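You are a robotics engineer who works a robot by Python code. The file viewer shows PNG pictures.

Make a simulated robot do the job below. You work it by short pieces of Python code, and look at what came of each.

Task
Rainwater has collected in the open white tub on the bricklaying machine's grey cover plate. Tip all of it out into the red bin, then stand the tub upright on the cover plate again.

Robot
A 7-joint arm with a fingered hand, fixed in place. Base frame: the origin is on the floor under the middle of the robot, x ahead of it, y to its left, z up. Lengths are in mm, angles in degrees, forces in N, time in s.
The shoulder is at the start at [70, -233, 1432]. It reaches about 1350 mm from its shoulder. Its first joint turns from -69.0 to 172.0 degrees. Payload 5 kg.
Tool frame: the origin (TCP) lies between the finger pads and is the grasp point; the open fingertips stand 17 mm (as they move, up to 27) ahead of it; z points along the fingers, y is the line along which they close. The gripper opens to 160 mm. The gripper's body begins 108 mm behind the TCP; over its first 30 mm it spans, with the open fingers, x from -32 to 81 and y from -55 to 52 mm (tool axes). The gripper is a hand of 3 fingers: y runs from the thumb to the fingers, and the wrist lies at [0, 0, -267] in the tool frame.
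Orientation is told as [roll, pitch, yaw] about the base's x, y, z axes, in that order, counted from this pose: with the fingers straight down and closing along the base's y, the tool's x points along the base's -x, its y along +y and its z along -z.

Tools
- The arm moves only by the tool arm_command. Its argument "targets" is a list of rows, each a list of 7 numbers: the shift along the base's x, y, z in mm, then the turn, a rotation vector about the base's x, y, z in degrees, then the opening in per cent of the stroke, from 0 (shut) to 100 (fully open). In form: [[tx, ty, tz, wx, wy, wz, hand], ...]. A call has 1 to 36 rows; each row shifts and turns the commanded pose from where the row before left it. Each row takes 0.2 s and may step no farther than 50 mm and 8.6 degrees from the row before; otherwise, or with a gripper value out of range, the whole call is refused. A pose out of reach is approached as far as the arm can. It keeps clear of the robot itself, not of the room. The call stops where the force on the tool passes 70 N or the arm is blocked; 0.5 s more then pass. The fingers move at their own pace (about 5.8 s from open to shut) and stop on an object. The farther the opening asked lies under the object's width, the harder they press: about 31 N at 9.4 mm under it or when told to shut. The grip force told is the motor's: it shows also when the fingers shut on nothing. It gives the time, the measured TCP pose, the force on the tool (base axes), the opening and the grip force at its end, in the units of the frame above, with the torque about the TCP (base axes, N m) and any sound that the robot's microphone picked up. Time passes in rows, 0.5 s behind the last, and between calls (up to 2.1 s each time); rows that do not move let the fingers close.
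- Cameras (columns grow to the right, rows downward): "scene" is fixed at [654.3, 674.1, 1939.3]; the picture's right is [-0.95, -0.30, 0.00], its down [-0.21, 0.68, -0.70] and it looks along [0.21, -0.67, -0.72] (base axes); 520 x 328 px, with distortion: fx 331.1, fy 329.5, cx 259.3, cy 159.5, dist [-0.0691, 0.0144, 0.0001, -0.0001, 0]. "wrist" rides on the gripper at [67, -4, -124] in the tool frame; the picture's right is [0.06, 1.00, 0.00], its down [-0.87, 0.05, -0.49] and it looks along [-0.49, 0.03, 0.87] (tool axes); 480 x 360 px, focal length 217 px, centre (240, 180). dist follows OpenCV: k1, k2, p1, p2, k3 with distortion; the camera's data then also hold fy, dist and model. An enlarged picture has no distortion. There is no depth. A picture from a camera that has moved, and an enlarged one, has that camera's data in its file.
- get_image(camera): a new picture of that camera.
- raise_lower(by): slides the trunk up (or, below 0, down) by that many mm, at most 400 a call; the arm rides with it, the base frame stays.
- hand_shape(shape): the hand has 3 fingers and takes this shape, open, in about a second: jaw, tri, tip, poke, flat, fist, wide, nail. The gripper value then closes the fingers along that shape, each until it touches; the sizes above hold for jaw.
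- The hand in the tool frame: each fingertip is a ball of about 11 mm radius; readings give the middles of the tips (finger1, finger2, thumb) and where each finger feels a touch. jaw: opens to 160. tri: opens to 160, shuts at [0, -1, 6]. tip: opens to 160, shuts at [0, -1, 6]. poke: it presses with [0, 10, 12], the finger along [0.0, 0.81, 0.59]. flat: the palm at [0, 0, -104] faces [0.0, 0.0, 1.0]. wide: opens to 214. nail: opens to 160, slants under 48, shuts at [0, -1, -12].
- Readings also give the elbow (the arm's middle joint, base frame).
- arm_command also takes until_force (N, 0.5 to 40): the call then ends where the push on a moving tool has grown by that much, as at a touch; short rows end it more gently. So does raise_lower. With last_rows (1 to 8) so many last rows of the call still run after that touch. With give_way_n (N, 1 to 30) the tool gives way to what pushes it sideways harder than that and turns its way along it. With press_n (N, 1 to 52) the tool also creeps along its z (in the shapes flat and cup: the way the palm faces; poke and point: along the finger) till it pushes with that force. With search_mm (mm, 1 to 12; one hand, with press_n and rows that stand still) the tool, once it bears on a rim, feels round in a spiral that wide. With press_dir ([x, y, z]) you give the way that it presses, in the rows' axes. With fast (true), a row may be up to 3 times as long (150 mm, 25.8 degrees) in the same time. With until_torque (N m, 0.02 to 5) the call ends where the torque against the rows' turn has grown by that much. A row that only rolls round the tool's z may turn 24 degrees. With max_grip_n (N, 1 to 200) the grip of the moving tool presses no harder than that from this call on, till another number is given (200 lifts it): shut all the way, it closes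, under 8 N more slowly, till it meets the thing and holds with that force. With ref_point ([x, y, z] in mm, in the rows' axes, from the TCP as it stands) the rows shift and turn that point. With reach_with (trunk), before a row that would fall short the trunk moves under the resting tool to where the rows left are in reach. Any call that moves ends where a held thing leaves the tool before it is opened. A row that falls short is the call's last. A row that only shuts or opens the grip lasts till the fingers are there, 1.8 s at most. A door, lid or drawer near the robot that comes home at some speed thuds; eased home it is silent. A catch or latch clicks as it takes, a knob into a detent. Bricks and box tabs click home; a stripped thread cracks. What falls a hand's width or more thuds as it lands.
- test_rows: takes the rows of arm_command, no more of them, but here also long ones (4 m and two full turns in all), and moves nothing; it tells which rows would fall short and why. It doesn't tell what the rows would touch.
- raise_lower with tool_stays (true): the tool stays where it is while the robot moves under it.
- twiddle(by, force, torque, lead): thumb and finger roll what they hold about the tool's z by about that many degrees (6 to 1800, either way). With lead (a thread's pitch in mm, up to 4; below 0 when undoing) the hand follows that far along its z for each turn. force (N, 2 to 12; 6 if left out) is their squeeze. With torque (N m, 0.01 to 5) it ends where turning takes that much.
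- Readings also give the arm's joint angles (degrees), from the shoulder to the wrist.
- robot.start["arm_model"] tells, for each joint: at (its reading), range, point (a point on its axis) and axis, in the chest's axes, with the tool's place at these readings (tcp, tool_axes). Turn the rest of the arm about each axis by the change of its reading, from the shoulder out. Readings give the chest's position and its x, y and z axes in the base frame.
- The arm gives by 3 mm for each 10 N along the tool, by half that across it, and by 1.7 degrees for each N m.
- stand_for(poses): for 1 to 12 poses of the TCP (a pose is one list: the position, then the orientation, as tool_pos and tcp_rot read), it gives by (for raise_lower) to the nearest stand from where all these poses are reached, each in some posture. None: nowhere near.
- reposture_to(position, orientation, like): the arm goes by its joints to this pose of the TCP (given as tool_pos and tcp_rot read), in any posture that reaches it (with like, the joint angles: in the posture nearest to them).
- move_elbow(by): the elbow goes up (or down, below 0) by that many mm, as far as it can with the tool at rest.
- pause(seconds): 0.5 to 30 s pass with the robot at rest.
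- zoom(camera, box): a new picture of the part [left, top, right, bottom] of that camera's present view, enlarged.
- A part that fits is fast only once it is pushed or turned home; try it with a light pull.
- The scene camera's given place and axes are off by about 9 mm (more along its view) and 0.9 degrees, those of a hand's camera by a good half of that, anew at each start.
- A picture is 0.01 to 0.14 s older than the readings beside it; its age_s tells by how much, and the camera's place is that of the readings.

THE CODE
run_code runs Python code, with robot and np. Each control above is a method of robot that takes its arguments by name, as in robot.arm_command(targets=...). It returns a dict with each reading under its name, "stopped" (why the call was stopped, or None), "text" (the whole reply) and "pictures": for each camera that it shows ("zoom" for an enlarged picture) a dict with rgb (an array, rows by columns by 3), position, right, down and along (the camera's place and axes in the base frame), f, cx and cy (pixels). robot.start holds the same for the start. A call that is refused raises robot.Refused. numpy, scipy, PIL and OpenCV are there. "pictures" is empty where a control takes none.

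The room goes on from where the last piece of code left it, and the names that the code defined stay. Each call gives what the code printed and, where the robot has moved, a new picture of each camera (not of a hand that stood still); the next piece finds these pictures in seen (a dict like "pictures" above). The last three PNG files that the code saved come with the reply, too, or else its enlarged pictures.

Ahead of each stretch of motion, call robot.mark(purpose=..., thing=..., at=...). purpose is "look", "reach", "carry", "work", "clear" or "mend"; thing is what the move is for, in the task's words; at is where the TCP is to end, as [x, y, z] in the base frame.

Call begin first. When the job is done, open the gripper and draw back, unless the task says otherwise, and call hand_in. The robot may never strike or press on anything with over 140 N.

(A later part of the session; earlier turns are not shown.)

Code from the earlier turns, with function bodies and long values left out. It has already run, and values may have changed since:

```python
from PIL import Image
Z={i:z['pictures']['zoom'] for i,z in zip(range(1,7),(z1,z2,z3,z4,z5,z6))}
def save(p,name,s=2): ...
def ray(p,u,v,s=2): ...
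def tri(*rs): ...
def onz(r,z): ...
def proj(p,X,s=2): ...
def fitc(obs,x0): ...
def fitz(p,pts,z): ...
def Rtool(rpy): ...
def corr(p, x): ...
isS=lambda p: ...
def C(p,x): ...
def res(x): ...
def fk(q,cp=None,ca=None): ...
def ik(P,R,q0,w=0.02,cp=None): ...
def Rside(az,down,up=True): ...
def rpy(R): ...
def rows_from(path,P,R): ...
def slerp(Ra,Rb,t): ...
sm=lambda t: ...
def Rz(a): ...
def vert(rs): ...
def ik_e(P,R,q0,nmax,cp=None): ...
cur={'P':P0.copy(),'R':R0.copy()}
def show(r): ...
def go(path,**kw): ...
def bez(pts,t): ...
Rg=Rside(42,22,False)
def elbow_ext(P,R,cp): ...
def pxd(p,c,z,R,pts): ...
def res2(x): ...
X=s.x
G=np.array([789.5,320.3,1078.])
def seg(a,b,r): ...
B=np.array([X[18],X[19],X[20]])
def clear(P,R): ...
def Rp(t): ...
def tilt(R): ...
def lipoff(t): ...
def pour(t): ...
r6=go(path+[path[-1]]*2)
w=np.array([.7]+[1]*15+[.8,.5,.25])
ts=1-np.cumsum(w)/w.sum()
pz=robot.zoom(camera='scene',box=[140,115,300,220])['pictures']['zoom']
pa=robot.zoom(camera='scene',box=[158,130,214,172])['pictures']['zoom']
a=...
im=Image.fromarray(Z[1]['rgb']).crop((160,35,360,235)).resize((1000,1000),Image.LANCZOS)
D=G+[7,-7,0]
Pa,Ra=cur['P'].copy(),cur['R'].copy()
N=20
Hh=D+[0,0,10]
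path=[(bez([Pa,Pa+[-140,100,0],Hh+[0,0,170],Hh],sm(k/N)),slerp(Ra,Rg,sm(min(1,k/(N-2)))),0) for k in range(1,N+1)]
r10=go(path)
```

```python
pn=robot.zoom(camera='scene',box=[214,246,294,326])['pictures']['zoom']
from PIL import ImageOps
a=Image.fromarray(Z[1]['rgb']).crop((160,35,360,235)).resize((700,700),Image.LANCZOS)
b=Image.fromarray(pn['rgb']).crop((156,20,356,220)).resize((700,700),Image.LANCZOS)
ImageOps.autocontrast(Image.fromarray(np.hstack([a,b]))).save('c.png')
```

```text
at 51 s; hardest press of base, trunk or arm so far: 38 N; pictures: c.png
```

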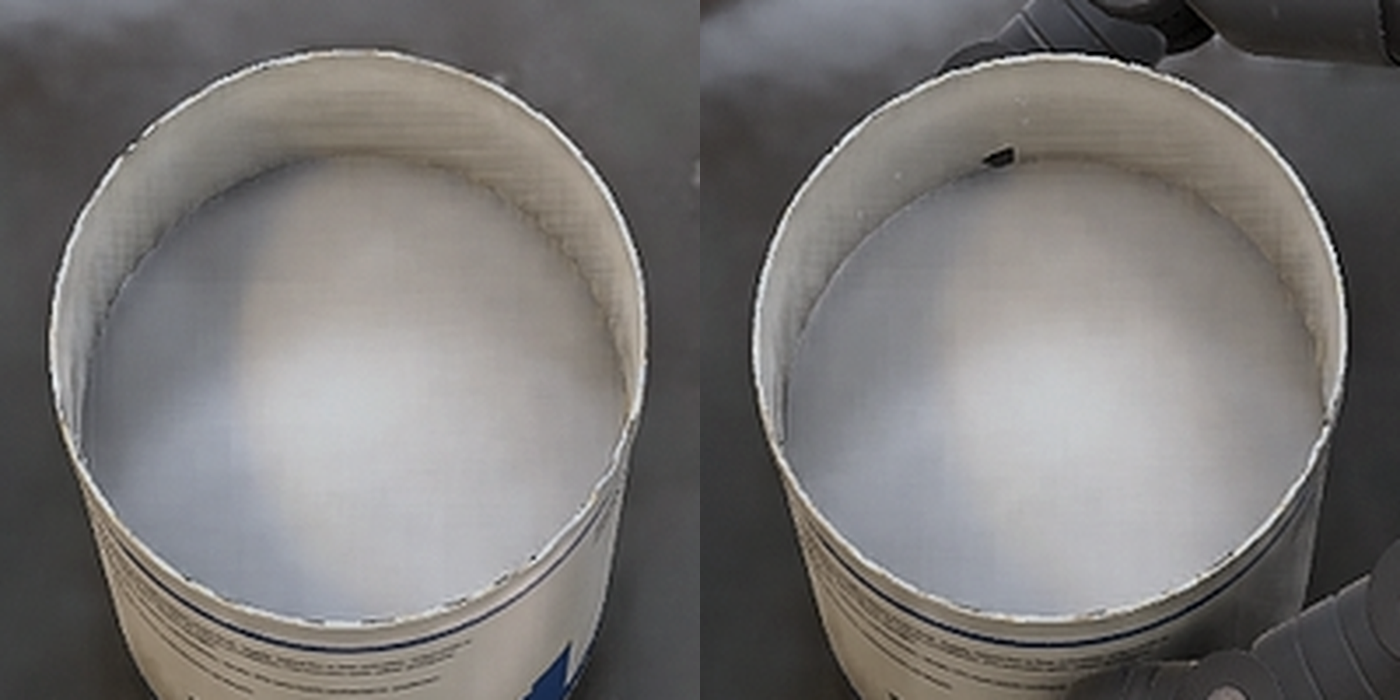

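```python
Pa,Ra=cur['P'].copy(),cur['R'].copy()
E=Pa-135*Ra[:,2]+[0,0,60]
robot.mark(purpose='clear',thing='white tub',at=[float(v) for v in E])
Pb=Pa-[0,0,.6];N=9
path=[(Pb,Ra,0),(Pb,Ra,82)]+[(bez([Pb,Pb-100*Ra[:,2],E],sm(k/N)),Ra,100) for k in range(1,N+1)]
r12=go(path)
save(robot.zoom(camera='scene',box=[150,120,330,328])['pictures']['zoom'],'a.png')
save(robot.zoom(camera='scene',box=[160,128,256,224])['pictures']['zoom'],'b.png')
pw=robot.zoom(camera='scene',box=[280,0,520,150])['pictures']['zoom']
Image.fromarray(np.hstack([Z[15]['rgb'],pw['rgb']])).resize((1560,490),Image.LANCZOS).save('c.png')
```

```text
t: 55.7
tool_pos: [703.1, 230.4, 1187.3]
tcp_rot: [0.4, -68.1, 41.5]
contact_force: [-0.5, 0.0, 0.2]
wrist_torque: [-0.02, 0.02, -0.02]
gripper_width: 159.2
grasp_force: 0.1
shape: jaw
fingertips: [[14.8, 89.2, 6.0], [-14.8, 90.3, 7.3], [-0.4, -91.4, 4.7]]
joint angles: [124.1, 20.5, -102.5, 126.8, -41.2, -37.2, 61.7]
elbow: [520.2, -393.3, 1478.0]
joints allow a turn about the tool's z of: [120.0, -250.0]
trunk travel left (down, up): [-572.0, 368.0]
chest position: [4.7, -3.1, 1181.4]
chest axes: [[1.0, 0.0, -0.0042], [0.0, 1.0, 0.0023], [0.0042, -0.0023, 1.0]]
hardest press of base, trunk or arm so far: 38 N
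stops so far: 1
cmd [ 701.86  230.44 1188.25] [  0.4 -68.1  41.6] elbow n 647.9892000000001
at 56 s; hardest press of base, trunk or arm so far: 38 N; pictures: scene, wrist, a.png, b.png, c.png
```

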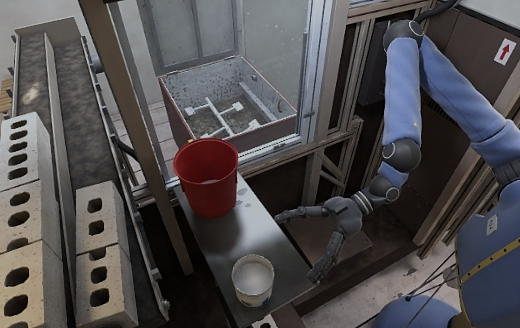

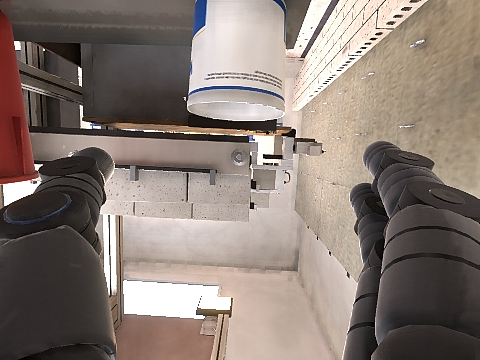

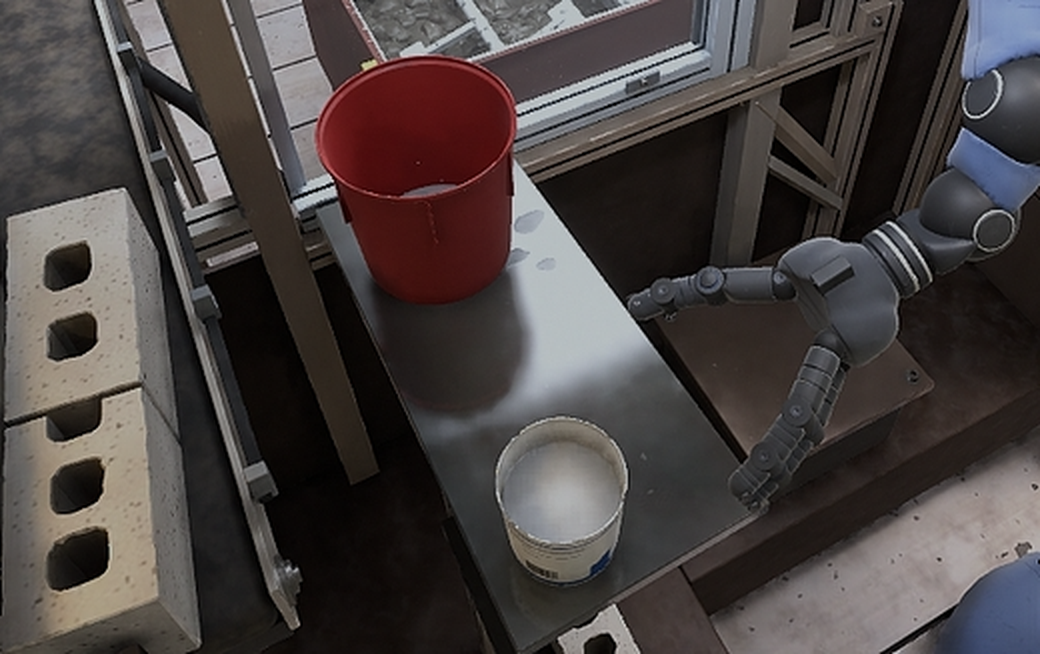

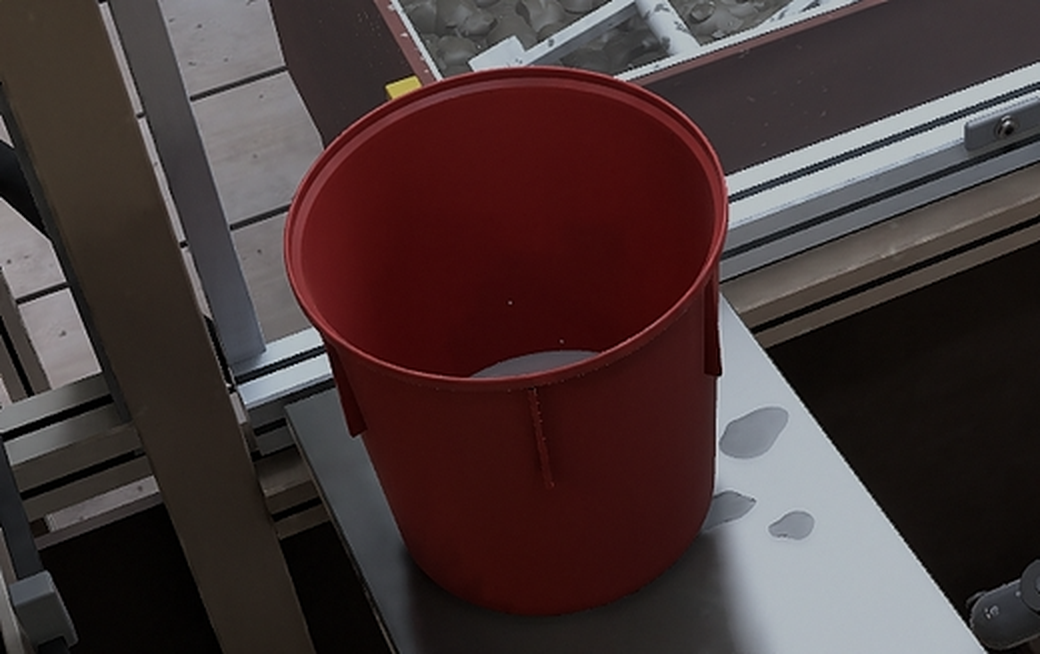

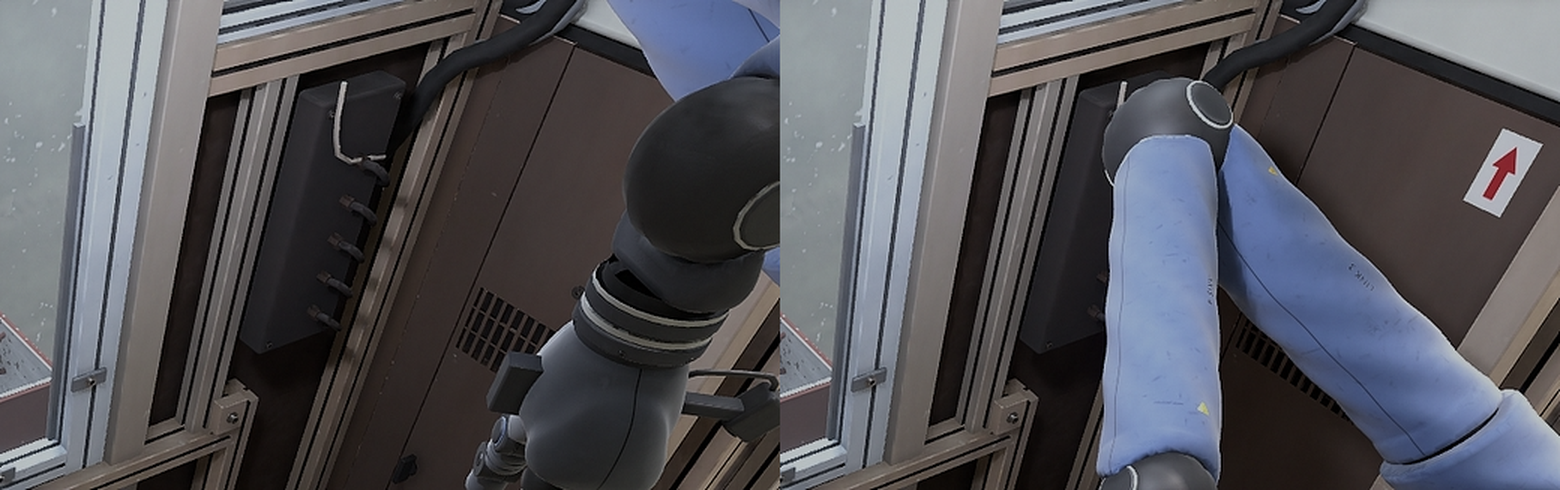

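Request:
hand_in()

```text
Handed in.
```

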